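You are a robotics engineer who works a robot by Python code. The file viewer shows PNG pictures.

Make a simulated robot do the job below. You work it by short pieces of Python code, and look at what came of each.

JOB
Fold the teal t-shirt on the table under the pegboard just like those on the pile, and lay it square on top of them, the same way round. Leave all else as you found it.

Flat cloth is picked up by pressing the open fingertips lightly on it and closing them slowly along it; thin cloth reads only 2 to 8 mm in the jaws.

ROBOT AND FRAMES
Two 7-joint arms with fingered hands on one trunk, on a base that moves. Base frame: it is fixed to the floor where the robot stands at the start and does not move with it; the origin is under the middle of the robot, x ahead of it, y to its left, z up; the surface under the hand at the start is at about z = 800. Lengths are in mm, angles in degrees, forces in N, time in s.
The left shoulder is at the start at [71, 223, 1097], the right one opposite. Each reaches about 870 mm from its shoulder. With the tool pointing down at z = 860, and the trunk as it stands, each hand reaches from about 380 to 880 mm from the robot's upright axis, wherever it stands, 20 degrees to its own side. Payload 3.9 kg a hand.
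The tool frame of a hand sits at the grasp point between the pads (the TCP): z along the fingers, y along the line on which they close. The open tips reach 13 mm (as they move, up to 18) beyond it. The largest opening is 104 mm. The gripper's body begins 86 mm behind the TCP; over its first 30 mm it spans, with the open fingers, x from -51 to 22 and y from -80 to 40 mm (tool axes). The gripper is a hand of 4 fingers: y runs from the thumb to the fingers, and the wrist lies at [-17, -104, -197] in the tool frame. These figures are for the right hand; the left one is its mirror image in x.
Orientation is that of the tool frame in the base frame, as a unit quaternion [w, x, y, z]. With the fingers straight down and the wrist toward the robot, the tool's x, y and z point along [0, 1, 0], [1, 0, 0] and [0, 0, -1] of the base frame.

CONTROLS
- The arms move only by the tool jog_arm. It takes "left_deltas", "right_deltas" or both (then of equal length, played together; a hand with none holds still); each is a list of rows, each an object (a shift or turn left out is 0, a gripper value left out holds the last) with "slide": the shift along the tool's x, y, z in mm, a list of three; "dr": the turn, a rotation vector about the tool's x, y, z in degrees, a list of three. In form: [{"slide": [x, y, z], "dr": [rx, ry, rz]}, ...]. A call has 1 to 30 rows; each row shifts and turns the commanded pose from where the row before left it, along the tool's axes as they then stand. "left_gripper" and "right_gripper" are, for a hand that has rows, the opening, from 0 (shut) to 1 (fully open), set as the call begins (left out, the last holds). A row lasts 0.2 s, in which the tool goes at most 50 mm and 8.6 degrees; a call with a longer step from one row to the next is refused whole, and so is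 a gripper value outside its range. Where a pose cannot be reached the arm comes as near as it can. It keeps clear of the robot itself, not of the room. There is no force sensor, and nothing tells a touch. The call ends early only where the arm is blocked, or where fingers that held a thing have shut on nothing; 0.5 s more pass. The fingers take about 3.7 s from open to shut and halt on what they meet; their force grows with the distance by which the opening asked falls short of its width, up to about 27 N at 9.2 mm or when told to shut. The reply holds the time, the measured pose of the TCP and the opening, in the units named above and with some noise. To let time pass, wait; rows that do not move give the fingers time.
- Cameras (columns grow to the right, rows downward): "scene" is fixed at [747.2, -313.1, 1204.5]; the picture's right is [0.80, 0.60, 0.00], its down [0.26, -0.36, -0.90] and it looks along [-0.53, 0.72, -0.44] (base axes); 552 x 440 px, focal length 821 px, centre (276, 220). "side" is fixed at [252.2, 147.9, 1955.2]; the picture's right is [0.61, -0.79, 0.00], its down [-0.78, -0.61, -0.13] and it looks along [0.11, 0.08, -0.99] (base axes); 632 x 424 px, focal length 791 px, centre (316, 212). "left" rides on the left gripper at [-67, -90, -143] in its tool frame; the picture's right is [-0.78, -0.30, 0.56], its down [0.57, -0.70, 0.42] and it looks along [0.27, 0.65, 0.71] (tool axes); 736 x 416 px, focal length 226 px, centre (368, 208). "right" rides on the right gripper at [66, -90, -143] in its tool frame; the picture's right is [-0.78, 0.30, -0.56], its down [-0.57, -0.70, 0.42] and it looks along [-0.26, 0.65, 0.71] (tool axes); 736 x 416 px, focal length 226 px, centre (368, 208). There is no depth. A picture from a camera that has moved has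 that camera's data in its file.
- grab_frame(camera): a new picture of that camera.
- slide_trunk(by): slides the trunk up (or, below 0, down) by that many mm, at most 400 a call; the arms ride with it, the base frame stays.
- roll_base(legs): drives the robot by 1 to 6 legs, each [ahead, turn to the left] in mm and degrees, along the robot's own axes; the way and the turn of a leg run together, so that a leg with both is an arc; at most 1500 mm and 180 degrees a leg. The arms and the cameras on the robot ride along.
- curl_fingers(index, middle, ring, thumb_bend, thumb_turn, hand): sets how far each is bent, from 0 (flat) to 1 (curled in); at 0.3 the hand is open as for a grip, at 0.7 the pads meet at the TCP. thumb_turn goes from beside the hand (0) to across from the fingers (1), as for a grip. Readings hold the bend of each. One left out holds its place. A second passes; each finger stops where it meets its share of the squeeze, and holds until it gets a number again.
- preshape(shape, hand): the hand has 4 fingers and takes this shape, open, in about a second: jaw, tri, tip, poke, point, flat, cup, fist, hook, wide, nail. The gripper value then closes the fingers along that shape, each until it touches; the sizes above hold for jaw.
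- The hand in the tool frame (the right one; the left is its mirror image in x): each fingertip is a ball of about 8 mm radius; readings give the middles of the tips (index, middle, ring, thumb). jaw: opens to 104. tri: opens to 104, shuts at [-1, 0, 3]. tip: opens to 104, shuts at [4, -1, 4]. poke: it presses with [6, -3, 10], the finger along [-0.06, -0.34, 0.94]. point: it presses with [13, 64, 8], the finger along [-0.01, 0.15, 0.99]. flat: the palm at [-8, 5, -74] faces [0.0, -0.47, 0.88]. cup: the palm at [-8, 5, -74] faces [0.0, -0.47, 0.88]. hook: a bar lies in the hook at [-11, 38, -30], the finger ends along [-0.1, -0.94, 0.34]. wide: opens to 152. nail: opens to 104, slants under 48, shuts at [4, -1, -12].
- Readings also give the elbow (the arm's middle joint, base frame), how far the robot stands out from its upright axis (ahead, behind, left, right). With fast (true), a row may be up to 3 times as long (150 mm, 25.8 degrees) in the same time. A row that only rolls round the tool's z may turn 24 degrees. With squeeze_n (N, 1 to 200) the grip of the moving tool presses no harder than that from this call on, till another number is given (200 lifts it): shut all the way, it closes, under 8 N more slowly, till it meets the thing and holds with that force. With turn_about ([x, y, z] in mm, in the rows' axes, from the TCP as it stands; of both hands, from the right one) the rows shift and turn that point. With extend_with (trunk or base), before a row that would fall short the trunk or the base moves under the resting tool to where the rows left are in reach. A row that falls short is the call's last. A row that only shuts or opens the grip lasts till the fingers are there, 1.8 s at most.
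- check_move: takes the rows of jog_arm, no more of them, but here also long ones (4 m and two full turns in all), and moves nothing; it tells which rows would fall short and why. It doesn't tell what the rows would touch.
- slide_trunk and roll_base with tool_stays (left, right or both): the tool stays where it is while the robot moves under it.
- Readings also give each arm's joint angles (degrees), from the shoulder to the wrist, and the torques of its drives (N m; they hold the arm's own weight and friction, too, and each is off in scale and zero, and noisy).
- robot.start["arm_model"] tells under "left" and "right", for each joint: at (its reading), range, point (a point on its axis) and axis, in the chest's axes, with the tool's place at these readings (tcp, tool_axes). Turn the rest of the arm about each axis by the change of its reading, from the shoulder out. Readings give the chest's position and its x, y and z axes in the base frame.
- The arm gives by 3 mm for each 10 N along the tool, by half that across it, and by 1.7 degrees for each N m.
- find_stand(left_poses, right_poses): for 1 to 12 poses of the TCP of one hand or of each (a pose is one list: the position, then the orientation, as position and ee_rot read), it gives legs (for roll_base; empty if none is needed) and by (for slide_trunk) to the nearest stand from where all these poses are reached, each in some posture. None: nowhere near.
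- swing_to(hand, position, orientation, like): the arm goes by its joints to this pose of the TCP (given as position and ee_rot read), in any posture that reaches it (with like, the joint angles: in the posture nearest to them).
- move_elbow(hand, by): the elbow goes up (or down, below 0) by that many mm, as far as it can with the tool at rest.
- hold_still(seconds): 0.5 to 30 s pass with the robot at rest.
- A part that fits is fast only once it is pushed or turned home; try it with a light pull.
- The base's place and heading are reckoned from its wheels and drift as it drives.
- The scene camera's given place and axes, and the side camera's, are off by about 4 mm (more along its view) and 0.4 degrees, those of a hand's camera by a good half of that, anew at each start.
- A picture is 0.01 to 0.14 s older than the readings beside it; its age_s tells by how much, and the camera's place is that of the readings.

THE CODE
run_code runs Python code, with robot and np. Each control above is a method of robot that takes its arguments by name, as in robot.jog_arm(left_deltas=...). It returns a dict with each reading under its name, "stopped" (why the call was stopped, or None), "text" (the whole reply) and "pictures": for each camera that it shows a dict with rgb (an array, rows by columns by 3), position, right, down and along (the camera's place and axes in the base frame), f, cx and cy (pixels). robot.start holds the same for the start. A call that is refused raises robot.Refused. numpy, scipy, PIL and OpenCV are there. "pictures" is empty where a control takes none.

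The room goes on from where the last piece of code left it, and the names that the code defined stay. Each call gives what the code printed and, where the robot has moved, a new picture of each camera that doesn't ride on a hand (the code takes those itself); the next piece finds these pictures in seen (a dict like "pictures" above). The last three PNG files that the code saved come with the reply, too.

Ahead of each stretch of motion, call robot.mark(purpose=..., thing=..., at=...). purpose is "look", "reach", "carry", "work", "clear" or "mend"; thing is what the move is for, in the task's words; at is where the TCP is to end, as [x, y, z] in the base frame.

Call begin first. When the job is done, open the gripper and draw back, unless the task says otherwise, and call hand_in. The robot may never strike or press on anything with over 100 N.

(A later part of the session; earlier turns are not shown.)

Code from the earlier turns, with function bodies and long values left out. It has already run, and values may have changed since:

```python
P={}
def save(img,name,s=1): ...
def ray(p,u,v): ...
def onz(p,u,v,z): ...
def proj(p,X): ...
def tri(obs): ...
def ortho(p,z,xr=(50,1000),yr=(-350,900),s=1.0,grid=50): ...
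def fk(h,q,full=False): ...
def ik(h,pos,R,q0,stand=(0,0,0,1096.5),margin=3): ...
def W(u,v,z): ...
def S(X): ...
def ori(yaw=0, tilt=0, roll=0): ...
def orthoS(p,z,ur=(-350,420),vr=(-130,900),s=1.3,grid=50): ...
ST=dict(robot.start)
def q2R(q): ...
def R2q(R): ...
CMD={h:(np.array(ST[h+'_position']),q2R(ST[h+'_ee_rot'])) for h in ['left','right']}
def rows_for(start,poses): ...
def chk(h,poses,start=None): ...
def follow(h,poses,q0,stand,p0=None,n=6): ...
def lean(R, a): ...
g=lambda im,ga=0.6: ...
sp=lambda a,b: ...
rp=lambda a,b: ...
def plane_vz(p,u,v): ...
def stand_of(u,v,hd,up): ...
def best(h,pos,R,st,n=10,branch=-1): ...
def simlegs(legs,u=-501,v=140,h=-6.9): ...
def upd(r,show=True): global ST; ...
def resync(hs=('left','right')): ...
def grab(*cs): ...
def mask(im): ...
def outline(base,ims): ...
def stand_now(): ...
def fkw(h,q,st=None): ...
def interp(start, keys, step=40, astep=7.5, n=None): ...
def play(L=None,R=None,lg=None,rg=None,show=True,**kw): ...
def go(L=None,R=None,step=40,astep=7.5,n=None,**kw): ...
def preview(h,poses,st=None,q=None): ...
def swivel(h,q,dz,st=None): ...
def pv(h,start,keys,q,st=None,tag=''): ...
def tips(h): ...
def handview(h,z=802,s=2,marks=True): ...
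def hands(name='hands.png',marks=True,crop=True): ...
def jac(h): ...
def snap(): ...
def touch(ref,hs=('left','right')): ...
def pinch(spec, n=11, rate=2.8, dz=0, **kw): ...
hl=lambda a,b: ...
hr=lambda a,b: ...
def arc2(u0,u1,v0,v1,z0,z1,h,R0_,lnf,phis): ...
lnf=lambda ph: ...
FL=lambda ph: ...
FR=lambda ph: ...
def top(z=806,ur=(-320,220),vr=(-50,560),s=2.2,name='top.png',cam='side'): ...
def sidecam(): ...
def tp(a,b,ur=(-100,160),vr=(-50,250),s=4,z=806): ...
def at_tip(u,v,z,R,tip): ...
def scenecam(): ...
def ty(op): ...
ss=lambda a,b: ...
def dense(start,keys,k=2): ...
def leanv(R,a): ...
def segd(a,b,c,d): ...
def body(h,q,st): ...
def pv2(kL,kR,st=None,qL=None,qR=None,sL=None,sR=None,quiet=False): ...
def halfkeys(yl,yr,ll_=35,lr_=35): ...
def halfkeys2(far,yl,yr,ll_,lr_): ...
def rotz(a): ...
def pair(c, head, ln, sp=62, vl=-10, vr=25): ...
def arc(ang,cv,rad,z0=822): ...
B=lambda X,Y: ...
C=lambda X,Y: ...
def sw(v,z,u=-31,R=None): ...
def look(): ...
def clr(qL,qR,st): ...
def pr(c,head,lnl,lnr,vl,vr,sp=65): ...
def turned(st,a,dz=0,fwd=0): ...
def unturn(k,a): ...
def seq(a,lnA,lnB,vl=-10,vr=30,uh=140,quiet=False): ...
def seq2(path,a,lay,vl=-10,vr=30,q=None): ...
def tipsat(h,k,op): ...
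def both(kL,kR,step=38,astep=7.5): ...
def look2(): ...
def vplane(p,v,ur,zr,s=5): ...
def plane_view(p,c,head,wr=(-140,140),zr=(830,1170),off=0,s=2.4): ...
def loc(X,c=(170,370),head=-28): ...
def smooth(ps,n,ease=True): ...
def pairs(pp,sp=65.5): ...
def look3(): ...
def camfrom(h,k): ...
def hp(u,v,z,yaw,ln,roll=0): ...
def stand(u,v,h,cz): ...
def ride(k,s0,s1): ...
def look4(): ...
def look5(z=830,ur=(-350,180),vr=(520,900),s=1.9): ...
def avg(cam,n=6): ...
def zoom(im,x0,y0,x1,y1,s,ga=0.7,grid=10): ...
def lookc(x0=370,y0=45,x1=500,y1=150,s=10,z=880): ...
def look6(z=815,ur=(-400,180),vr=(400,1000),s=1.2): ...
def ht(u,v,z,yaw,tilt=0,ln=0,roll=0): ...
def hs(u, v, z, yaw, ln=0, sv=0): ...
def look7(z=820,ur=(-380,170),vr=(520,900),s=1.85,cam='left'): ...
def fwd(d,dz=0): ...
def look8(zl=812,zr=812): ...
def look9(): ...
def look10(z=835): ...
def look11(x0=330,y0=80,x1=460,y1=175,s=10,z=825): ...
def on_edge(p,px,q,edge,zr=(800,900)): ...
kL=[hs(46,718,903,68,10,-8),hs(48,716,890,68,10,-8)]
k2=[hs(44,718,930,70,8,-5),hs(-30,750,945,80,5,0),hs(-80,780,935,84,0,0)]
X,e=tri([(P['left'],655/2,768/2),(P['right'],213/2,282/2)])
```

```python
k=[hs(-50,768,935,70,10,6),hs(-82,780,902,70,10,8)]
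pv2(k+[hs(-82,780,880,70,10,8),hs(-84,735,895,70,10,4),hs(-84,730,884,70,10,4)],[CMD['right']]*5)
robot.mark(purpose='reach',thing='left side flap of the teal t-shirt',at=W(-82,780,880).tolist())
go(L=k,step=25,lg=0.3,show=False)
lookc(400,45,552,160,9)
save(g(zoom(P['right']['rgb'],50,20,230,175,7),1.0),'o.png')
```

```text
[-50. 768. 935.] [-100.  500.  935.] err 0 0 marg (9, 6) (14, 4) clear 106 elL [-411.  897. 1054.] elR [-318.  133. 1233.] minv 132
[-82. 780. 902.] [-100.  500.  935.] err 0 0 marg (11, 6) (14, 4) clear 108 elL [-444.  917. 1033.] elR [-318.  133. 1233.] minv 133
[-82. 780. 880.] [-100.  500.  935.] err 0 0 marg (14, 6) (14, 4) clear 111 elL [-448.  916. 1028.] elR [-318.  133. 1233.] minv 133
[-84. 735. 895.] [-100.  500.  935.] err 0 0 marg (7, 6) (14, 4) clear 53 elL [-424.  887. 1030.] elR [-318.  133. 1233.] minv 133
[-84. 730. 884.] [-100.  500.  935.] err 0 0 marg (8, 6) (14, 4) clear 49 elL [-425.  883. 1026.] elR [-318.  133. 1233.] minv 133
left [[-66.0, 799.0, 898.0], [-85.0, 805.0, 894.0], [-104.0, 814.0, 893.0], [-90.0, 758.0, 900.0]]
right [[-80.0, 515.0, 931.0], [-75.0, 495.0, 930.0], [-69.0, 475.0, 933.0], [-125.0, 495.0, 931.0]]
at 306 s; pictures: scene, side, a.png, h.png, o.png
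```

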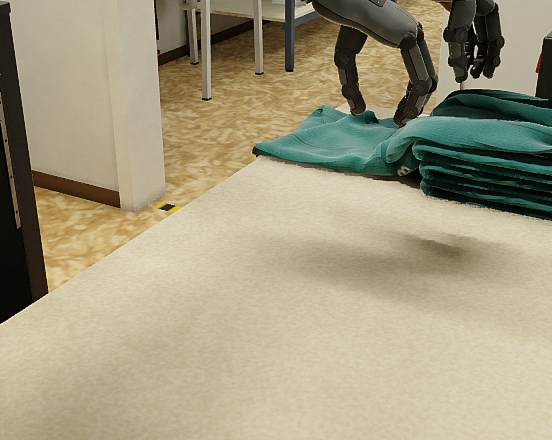

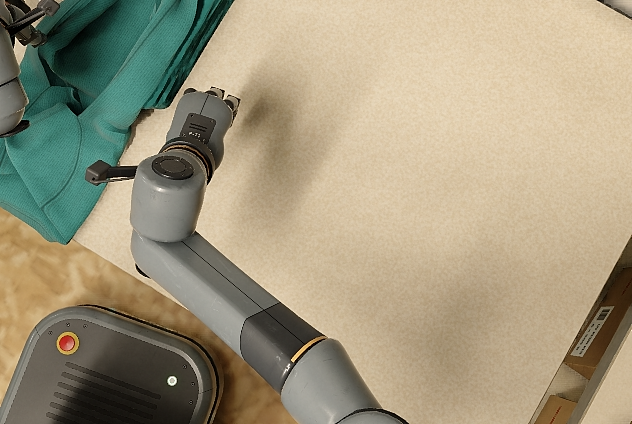

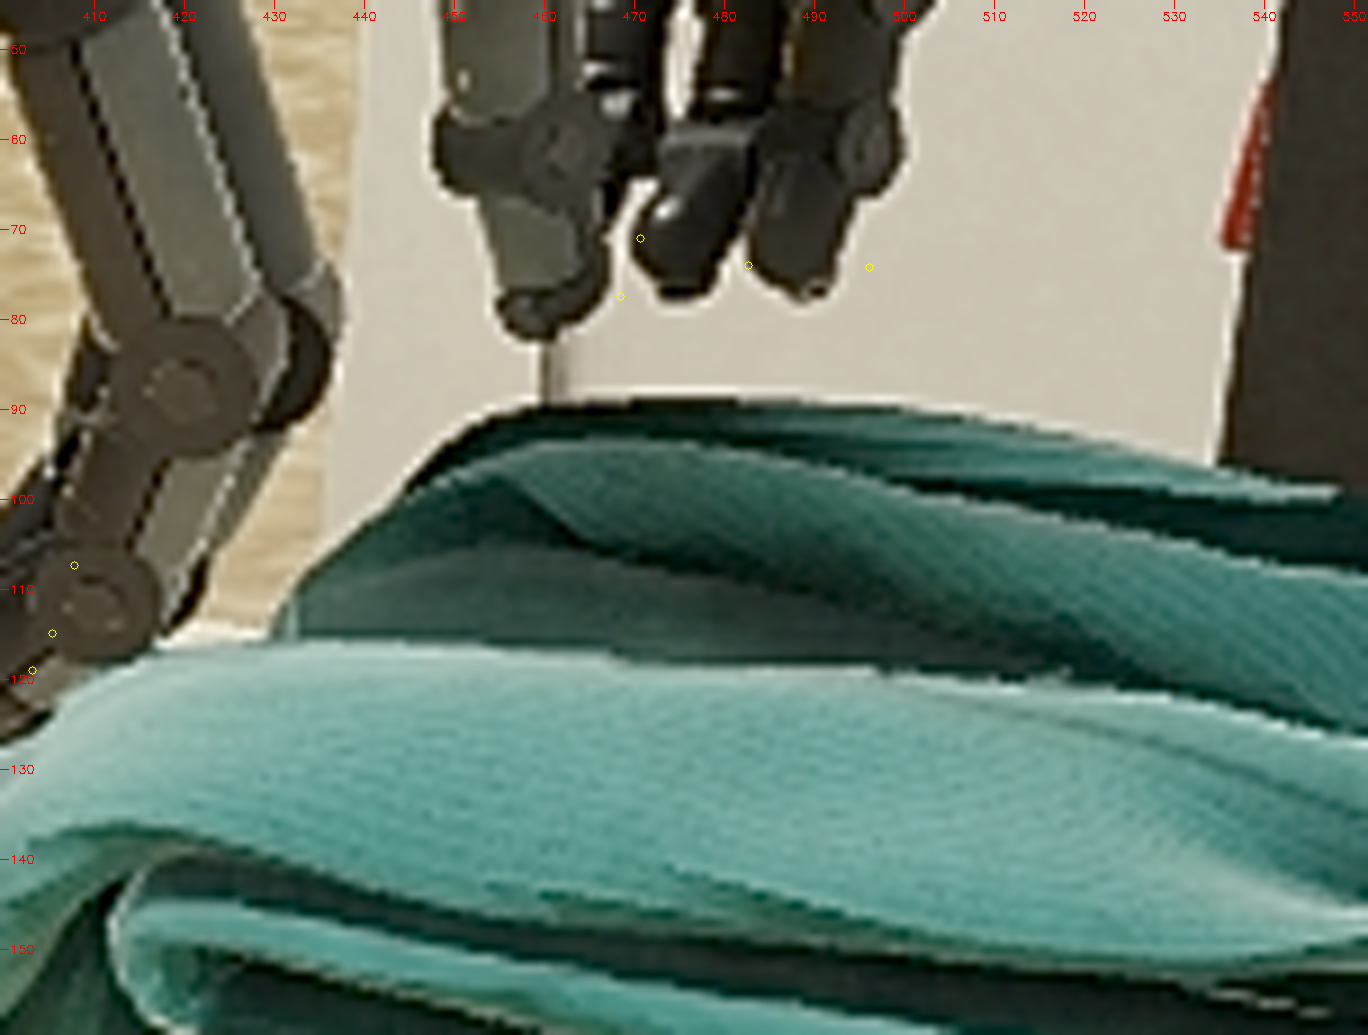

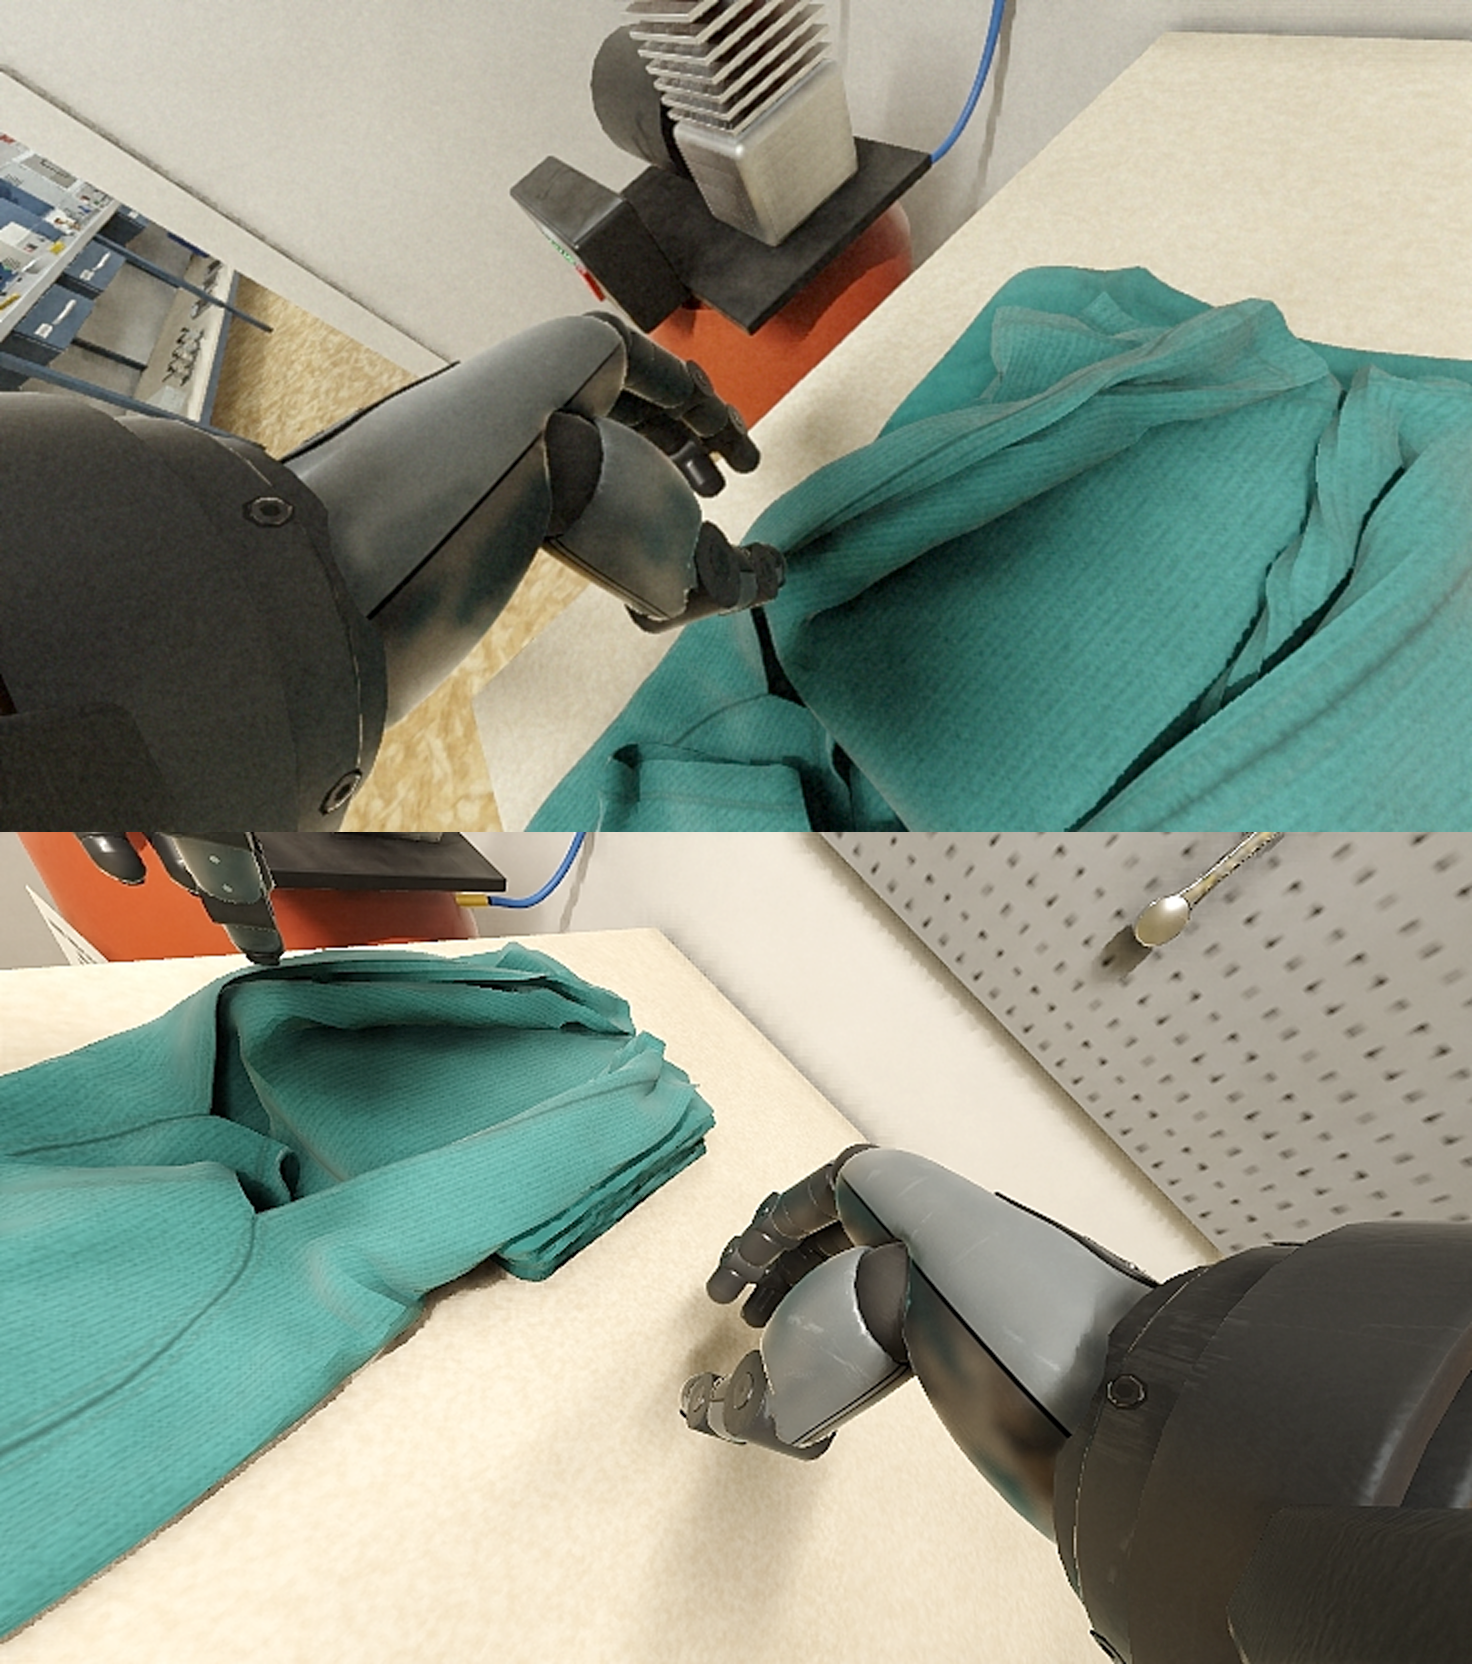

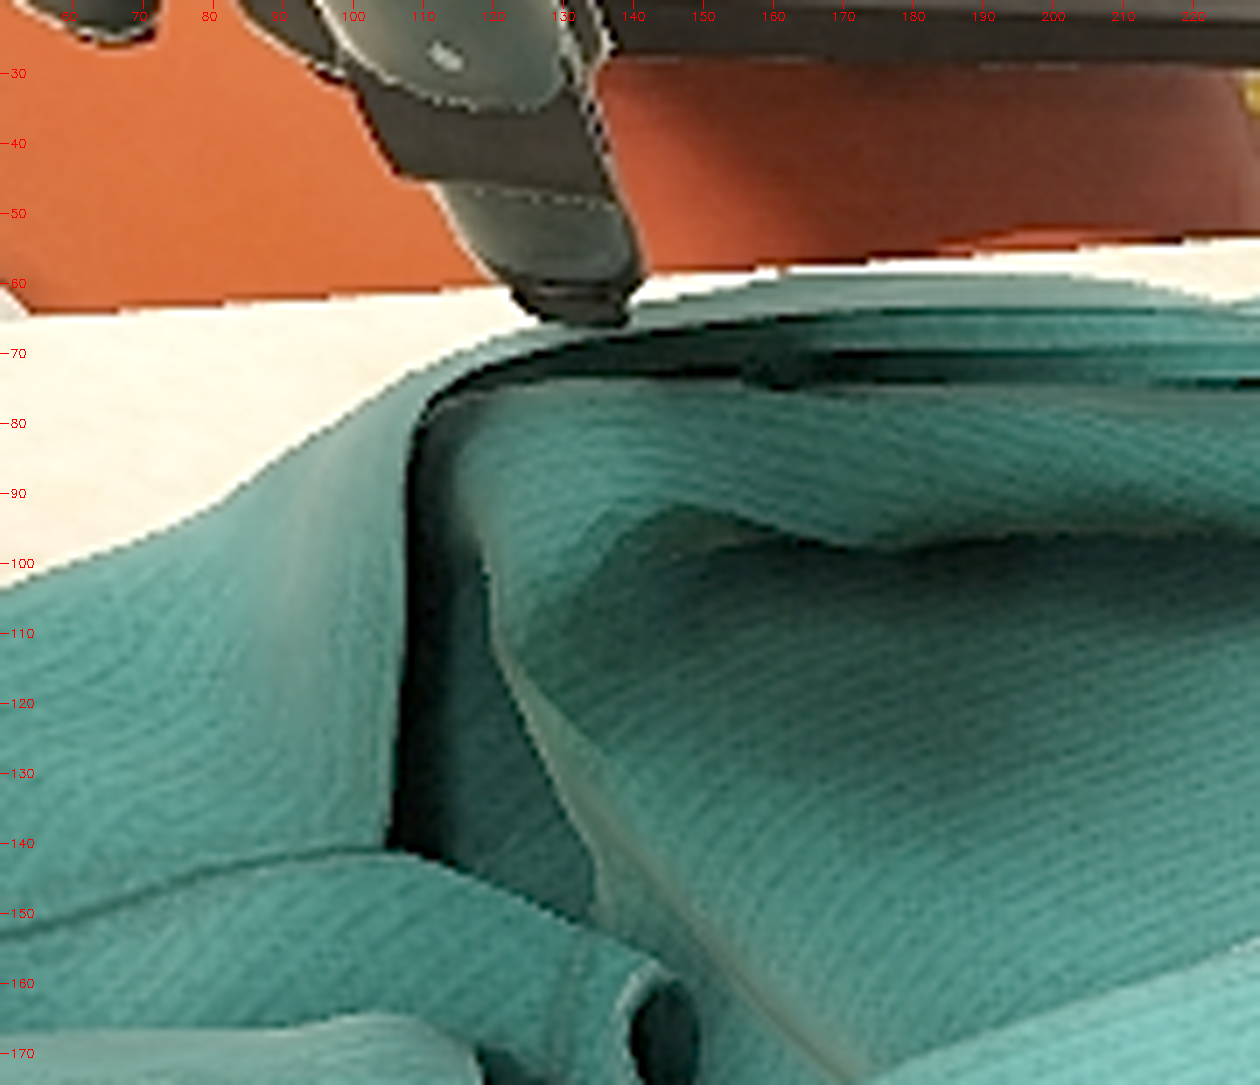

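```python
ref=snap()
go(L=[hs(-82,781,879,70,10,8)],step=12,show=False)
touch(ref,('left',))
robot.mark(purpose='work',thing='left side flap of the teal t-shirt',at=W(-84,735,886).tolist())
r=pinch({'left':-6},n=7,dz=2,squeeze_n=9)
print(r['stopped'],ST['left_opening'])
go(L=[hs(-84,768,896,70,10,7),hs(-86,750,900,70,10,5)],step=12,show=False)
lookc(400,45,552,160,9)
save(g(orthoS(sidecam(),860,(-380,60),(540,880),2.2,20),0.7),'o.png')
```

```text
left cmd z 879.0 meas [-82.  782.2 877. ] F [ 1.3 -0.2 -0.6] open 30.8 bend [0.58, 0.58, 0.58, 0.59, 1.0] tipz [3.8, 3.5, -0.3, 2.8]
None 0.0
left [[-80.0, 746.0, 898.0], [-94.0, 756.0, 891.0], [-113.0, 759.0, 892.0], [-90.0, 742.0, 894.0]]
right [[-80.0, 515.0, 931.0], [-75.0, 495.0, 930.0], [-69.0, 474.0, 933.0], [-125.0, 494.0, 931.0]]
at 310 s; pictures: scene, side, a.png, h.png, o.png
```

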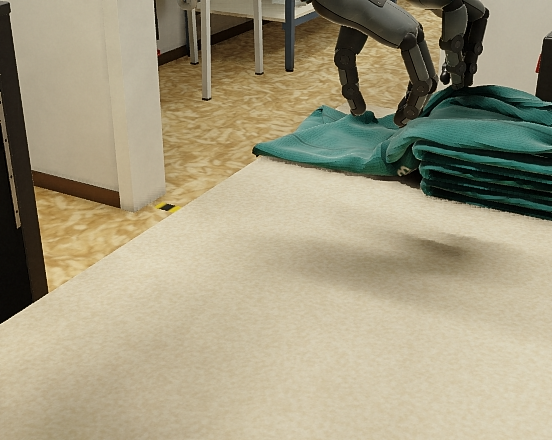

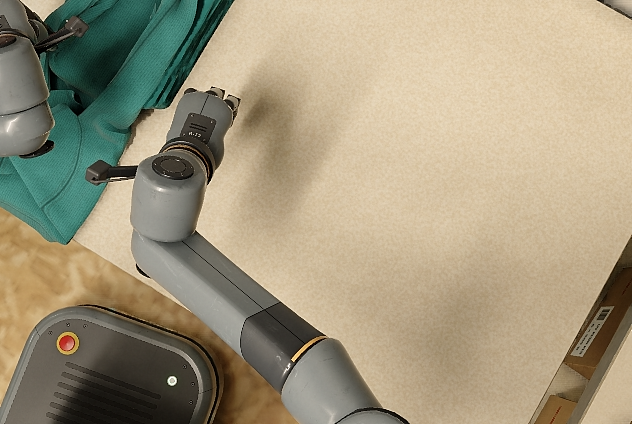

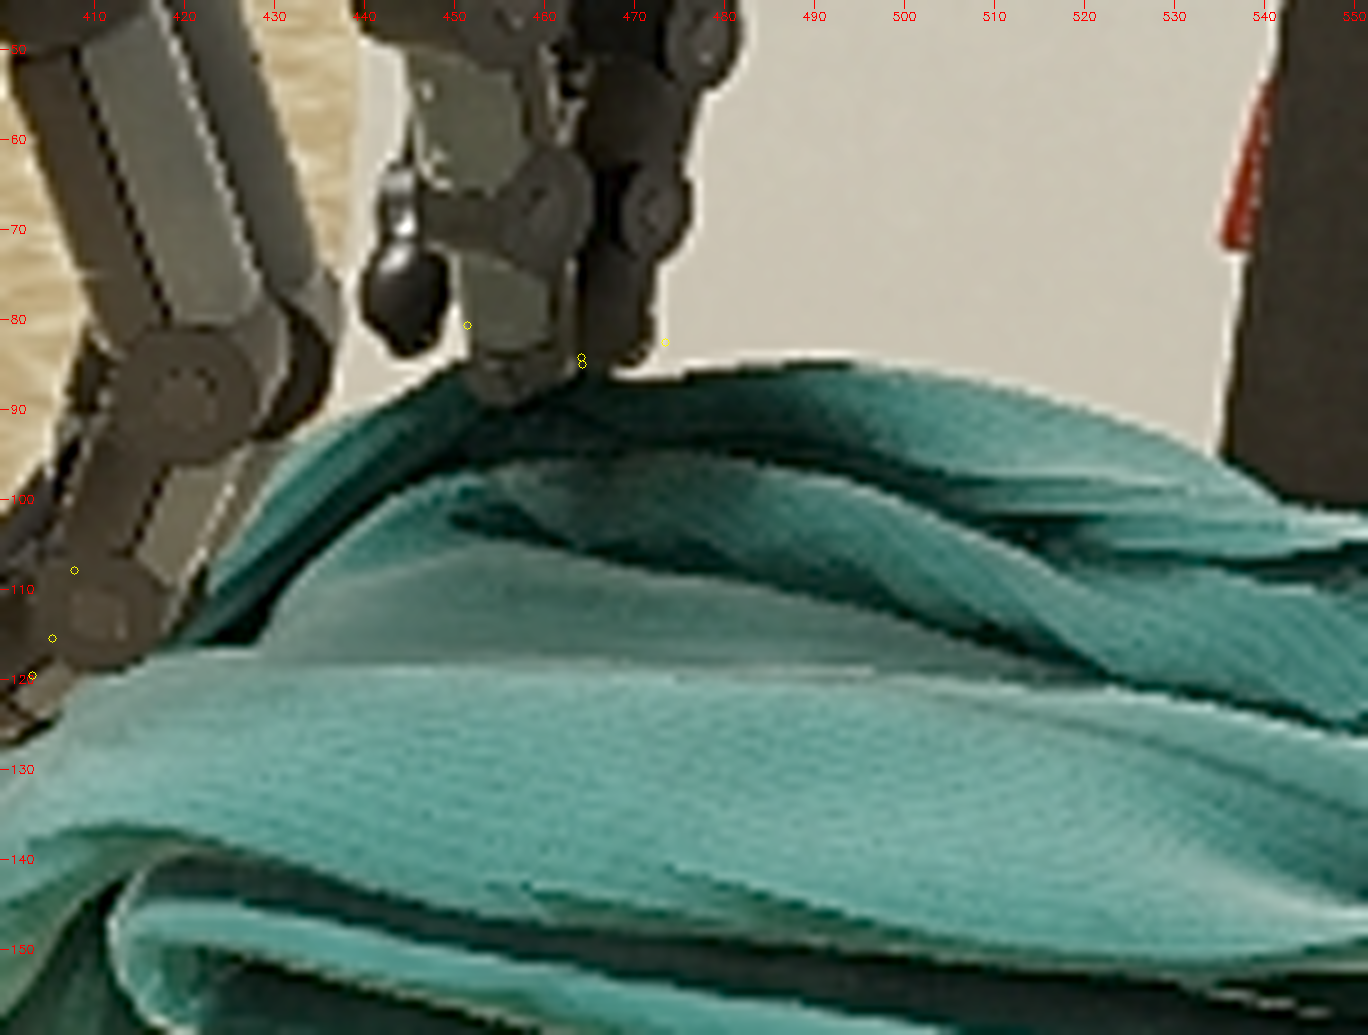

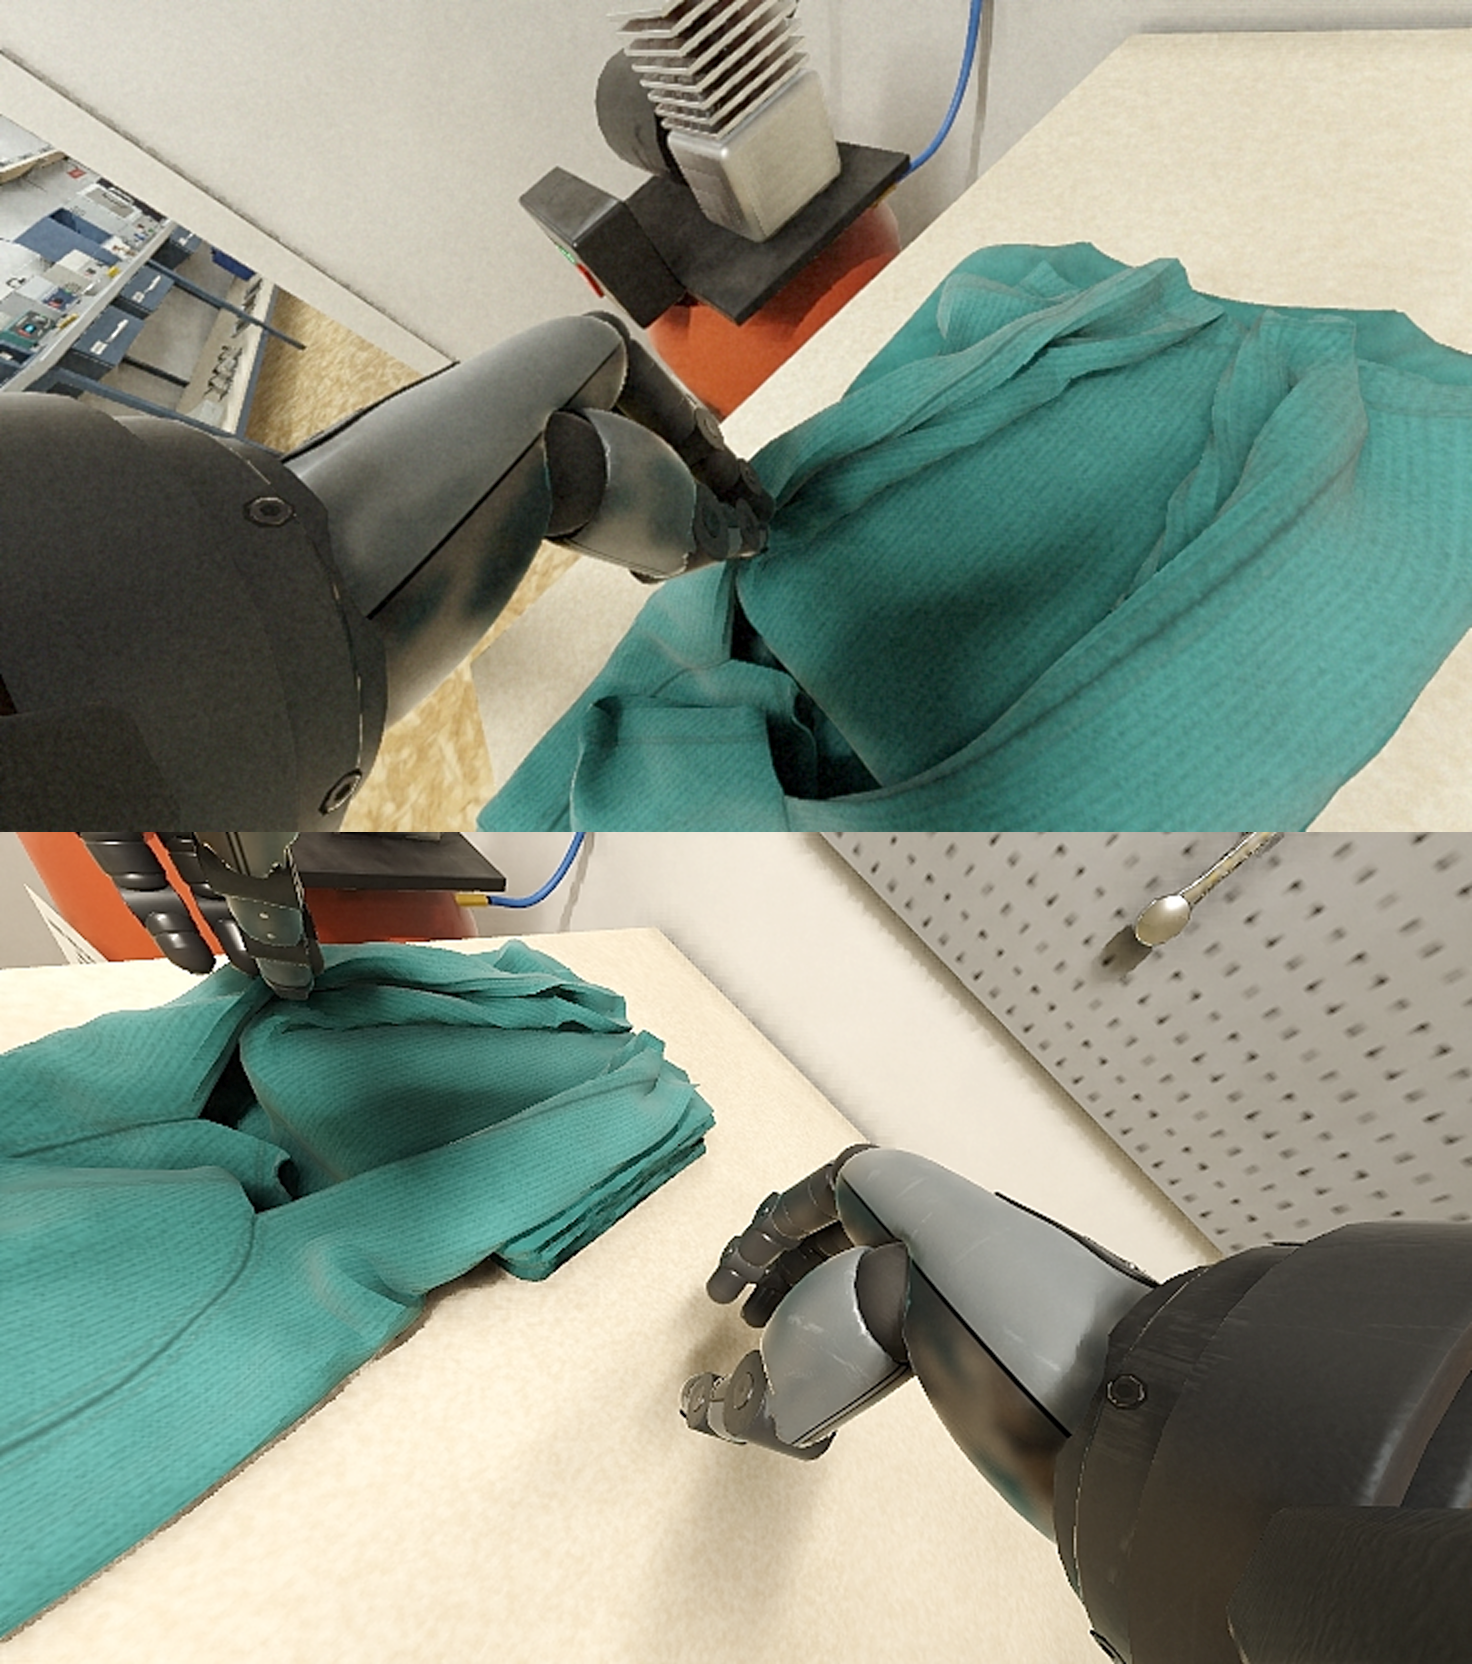

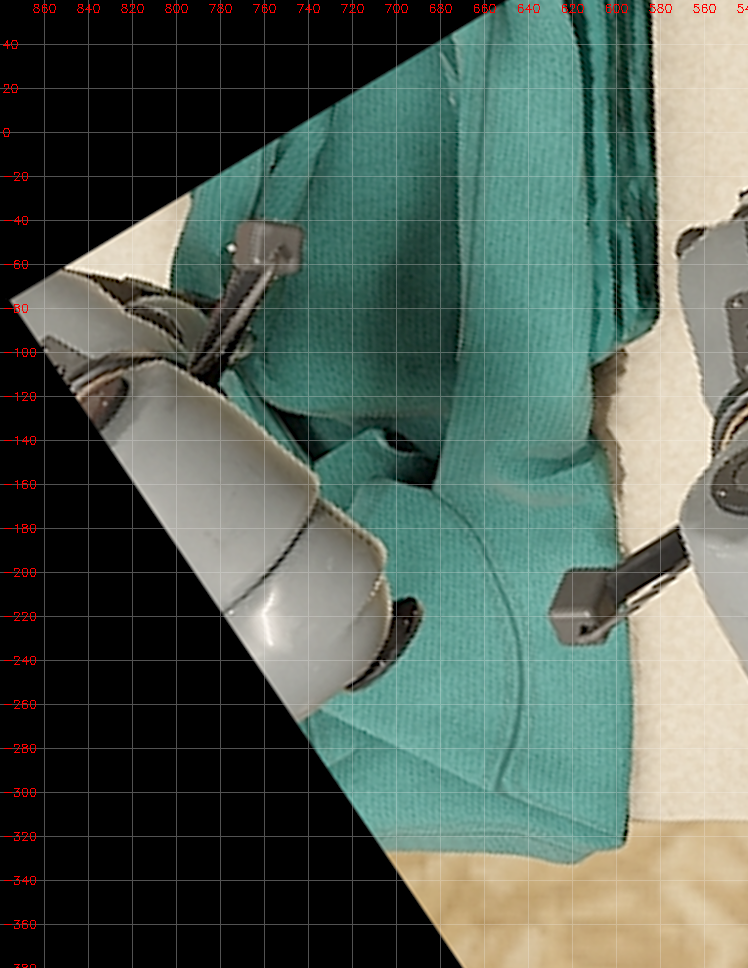

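```python
k=[hs(-88,734,897,68,10,5),hs(-90,722,886,66,10,5)]
pv2(k,[CMD['right']]*2)
go(L=k,step=12,show=False)
lookc(400,45,552,160,9)
save(g(orthoS(sidecam(),860,(-380,60),(540,880),2.2,20),0.7),'o.png')
```

```text
[-88. 734. 897.] [-100.  500.  935.] err 0 0 marg (8, 6) (14, 4) clear 56 elL [-429.  894. 1030.] elR [-317.  132. 1233.] minv 132
[-90. 722. 886.] [-100.  500.  935.] err 0 0 marg (9, 6) (14, 4) clear 45 elL [-429.  890. 1027.] elR [-317.  132. 1233.] minv 132
left [[-84.0, 718.0, 884.0], [-98.0, 728.0, 877.0], [-117.0, 733.0, 878.0], [-95.0, 715.0, 880.0]]
right [[-80.0, 515.0, 931.0], [-75.0, 495.0, 930.0], [-69.0, 474.0, 932.0], [-125.0, 494.0, 931.0]]
at 314 s; pictures: scene, side, a.png, h.png, o.png
```

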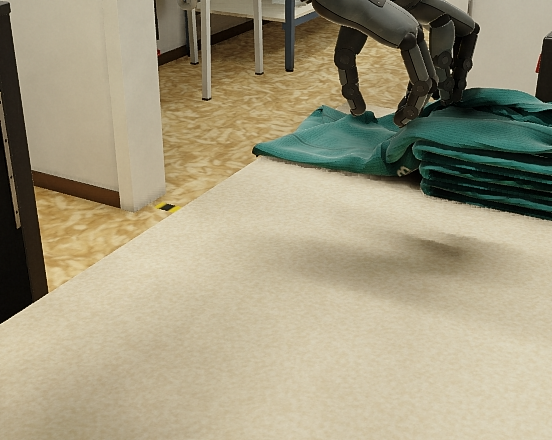

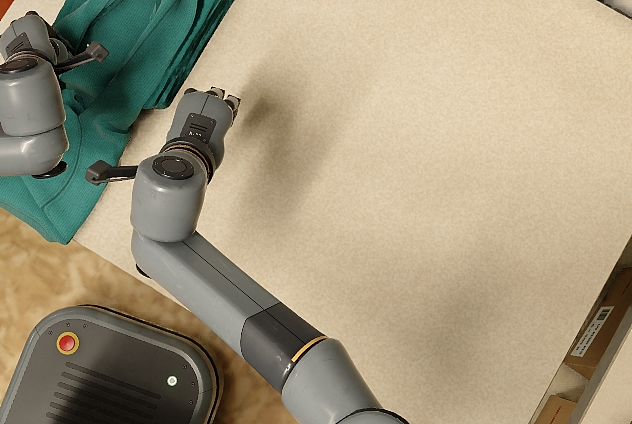

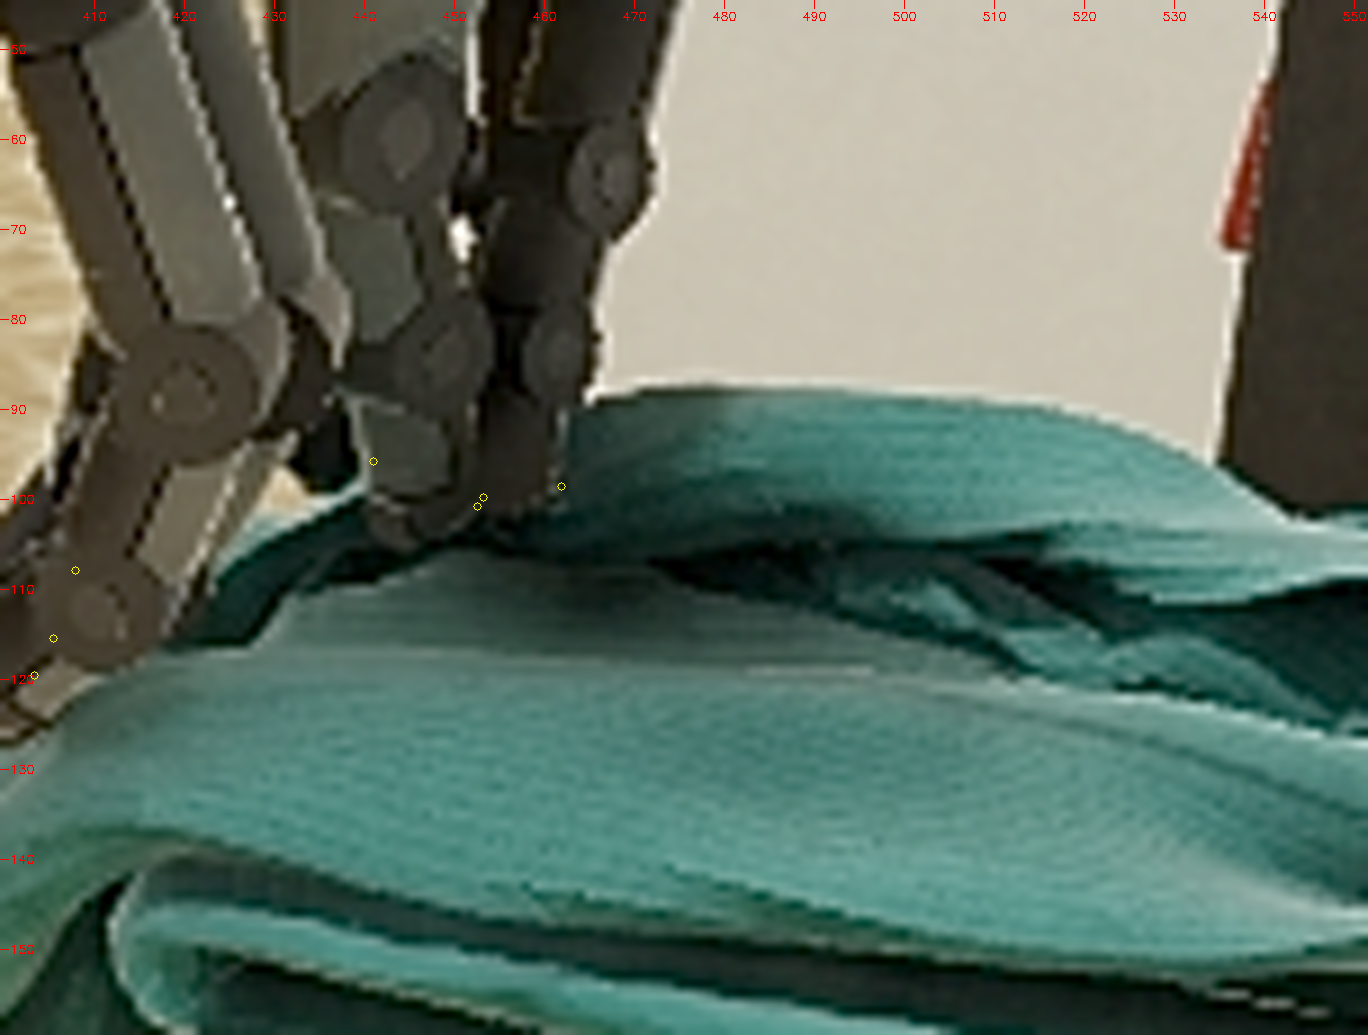

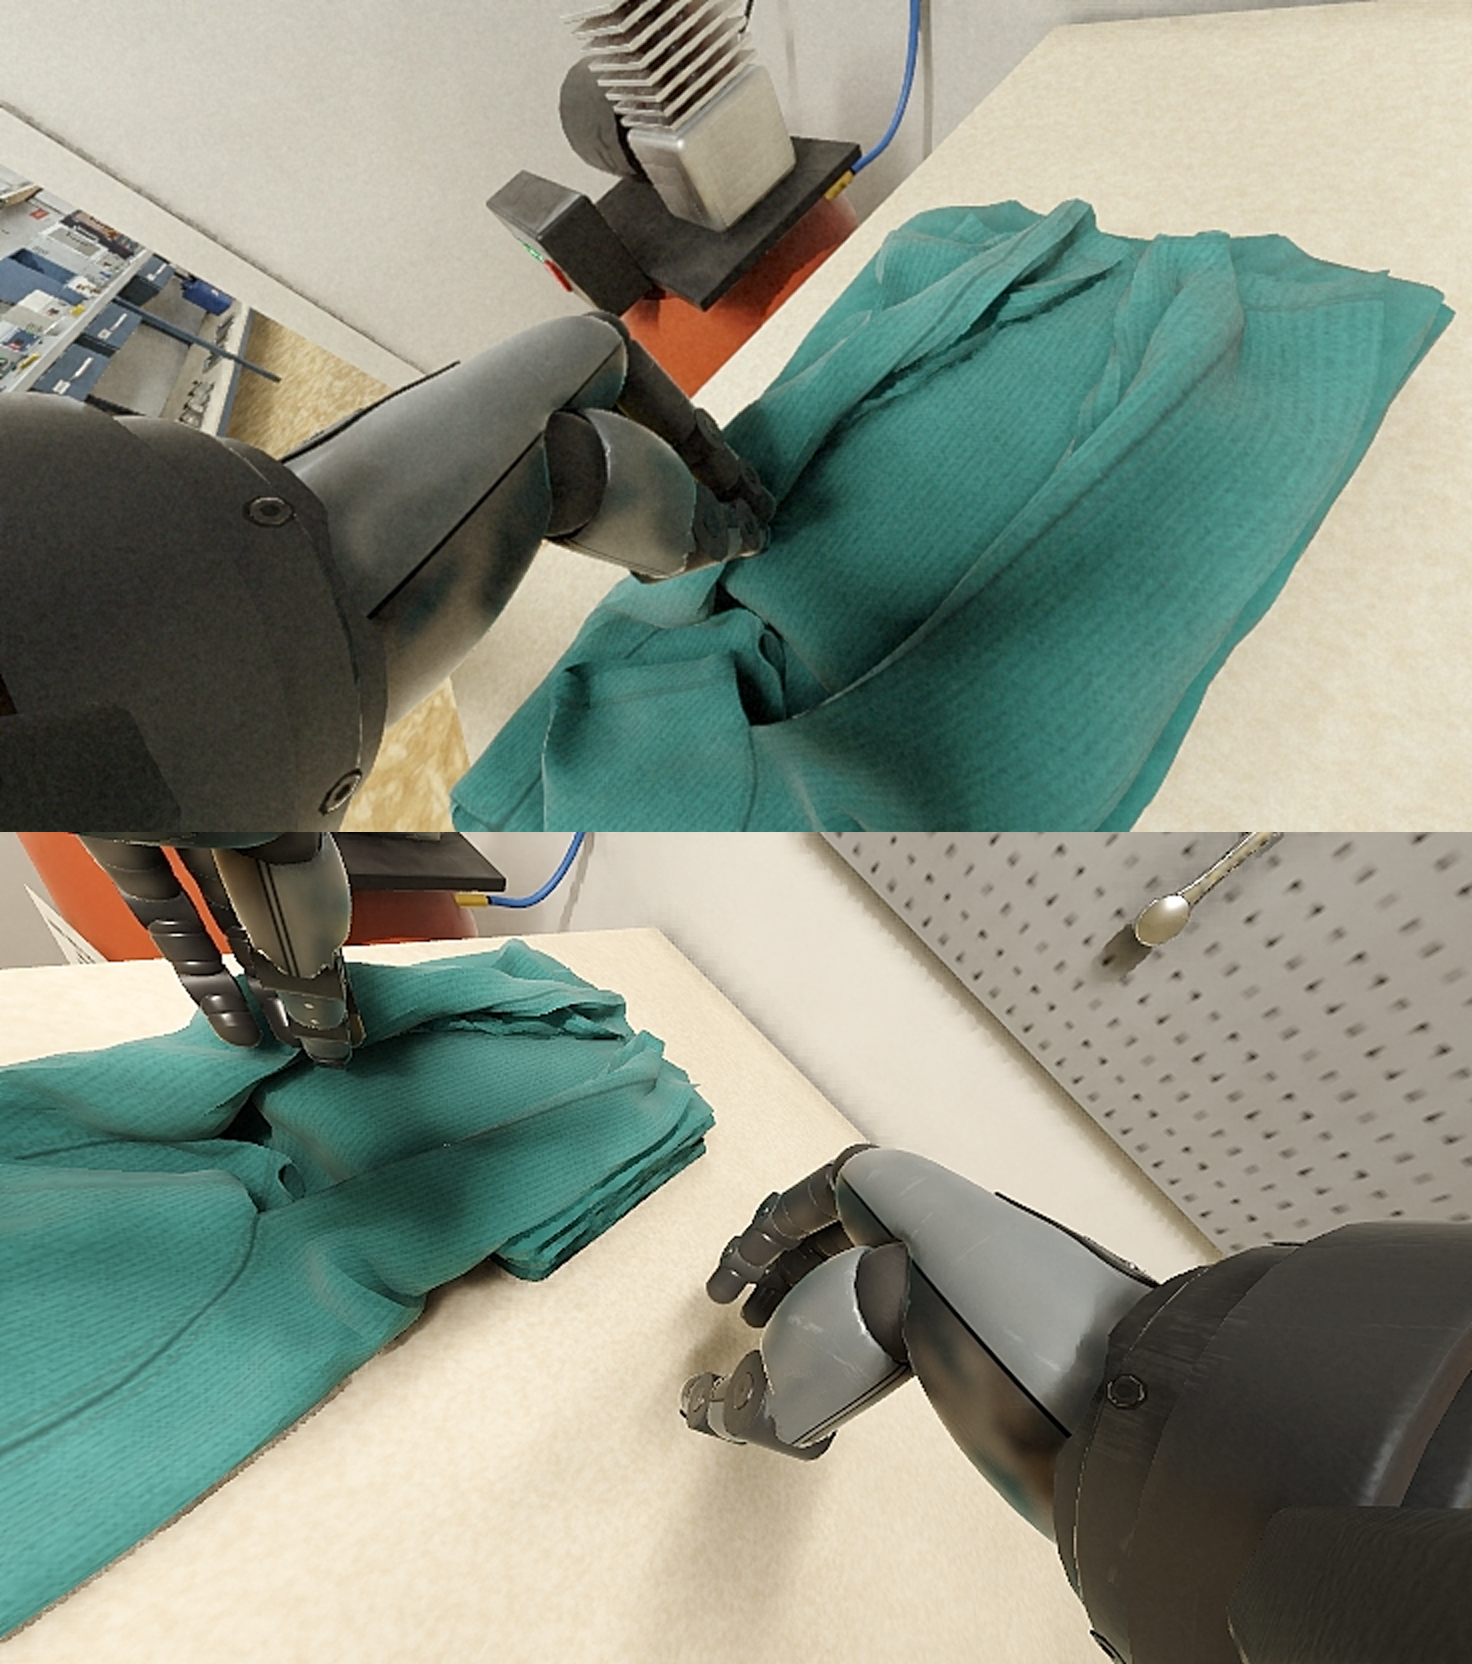

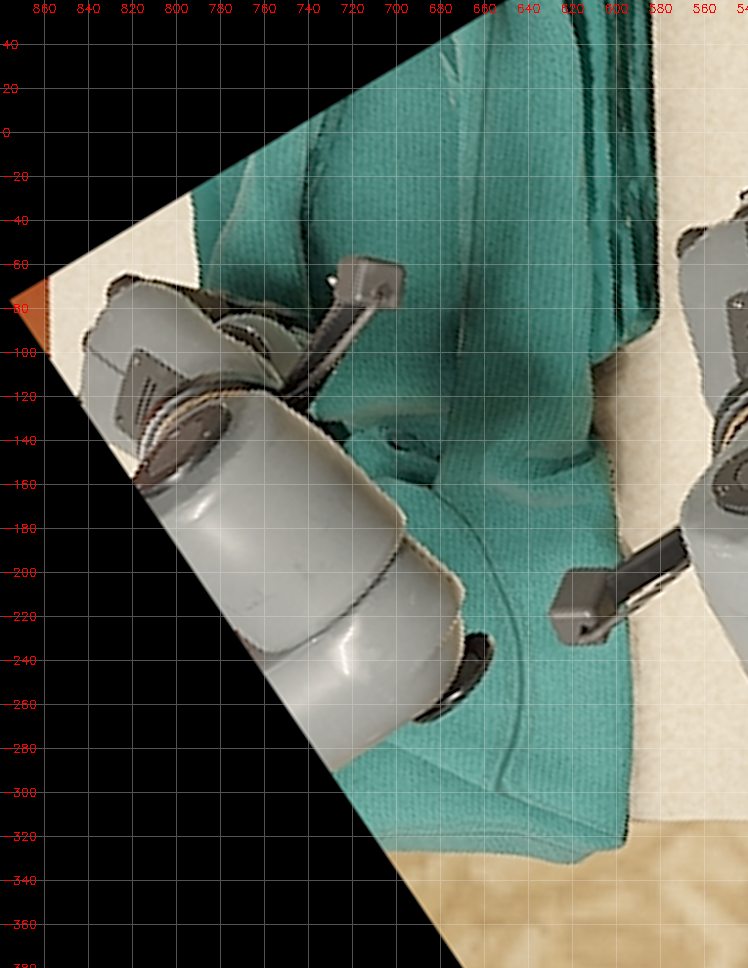

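```python
robot.mark(purpose='clear',thing='left side flap of the teal t-shirt',at=W(-130,770,960).tolist())
k=[hs(-92,716,887,66,10,5),hs(-93,712,890,66,10,5),hs(-94,711,898,66,10,5)]
play(L=k,lg=0.2,show=False)
k=[hs(-98,718,925,60,10,5),hs(-120,770,955,40,8,4)]
pv2(k,[CMD['right']]*2)
go(L=k,step=25,show=False)
look7(z=850,ur=(-380,170),vr=(520,900),s=1.85)
```

```text
[-98. 718. 925.] [-100.  500.  935.] err 0 0 marg (7, 6) (14, 4) clear 50 elL [-428.  904. 1039.] elR [-318.  132. 1233.] minv 132
[-120.  770.  955.] [-100.  500.  935.] err 0 0 marg (20, 6) (14, 4) clear 76 elL [-476.  973. 1067.] elR [-318.  132. 1233.] minv 132
at 317 s; pictures: scene, side, a.png, h.png, o.png
```

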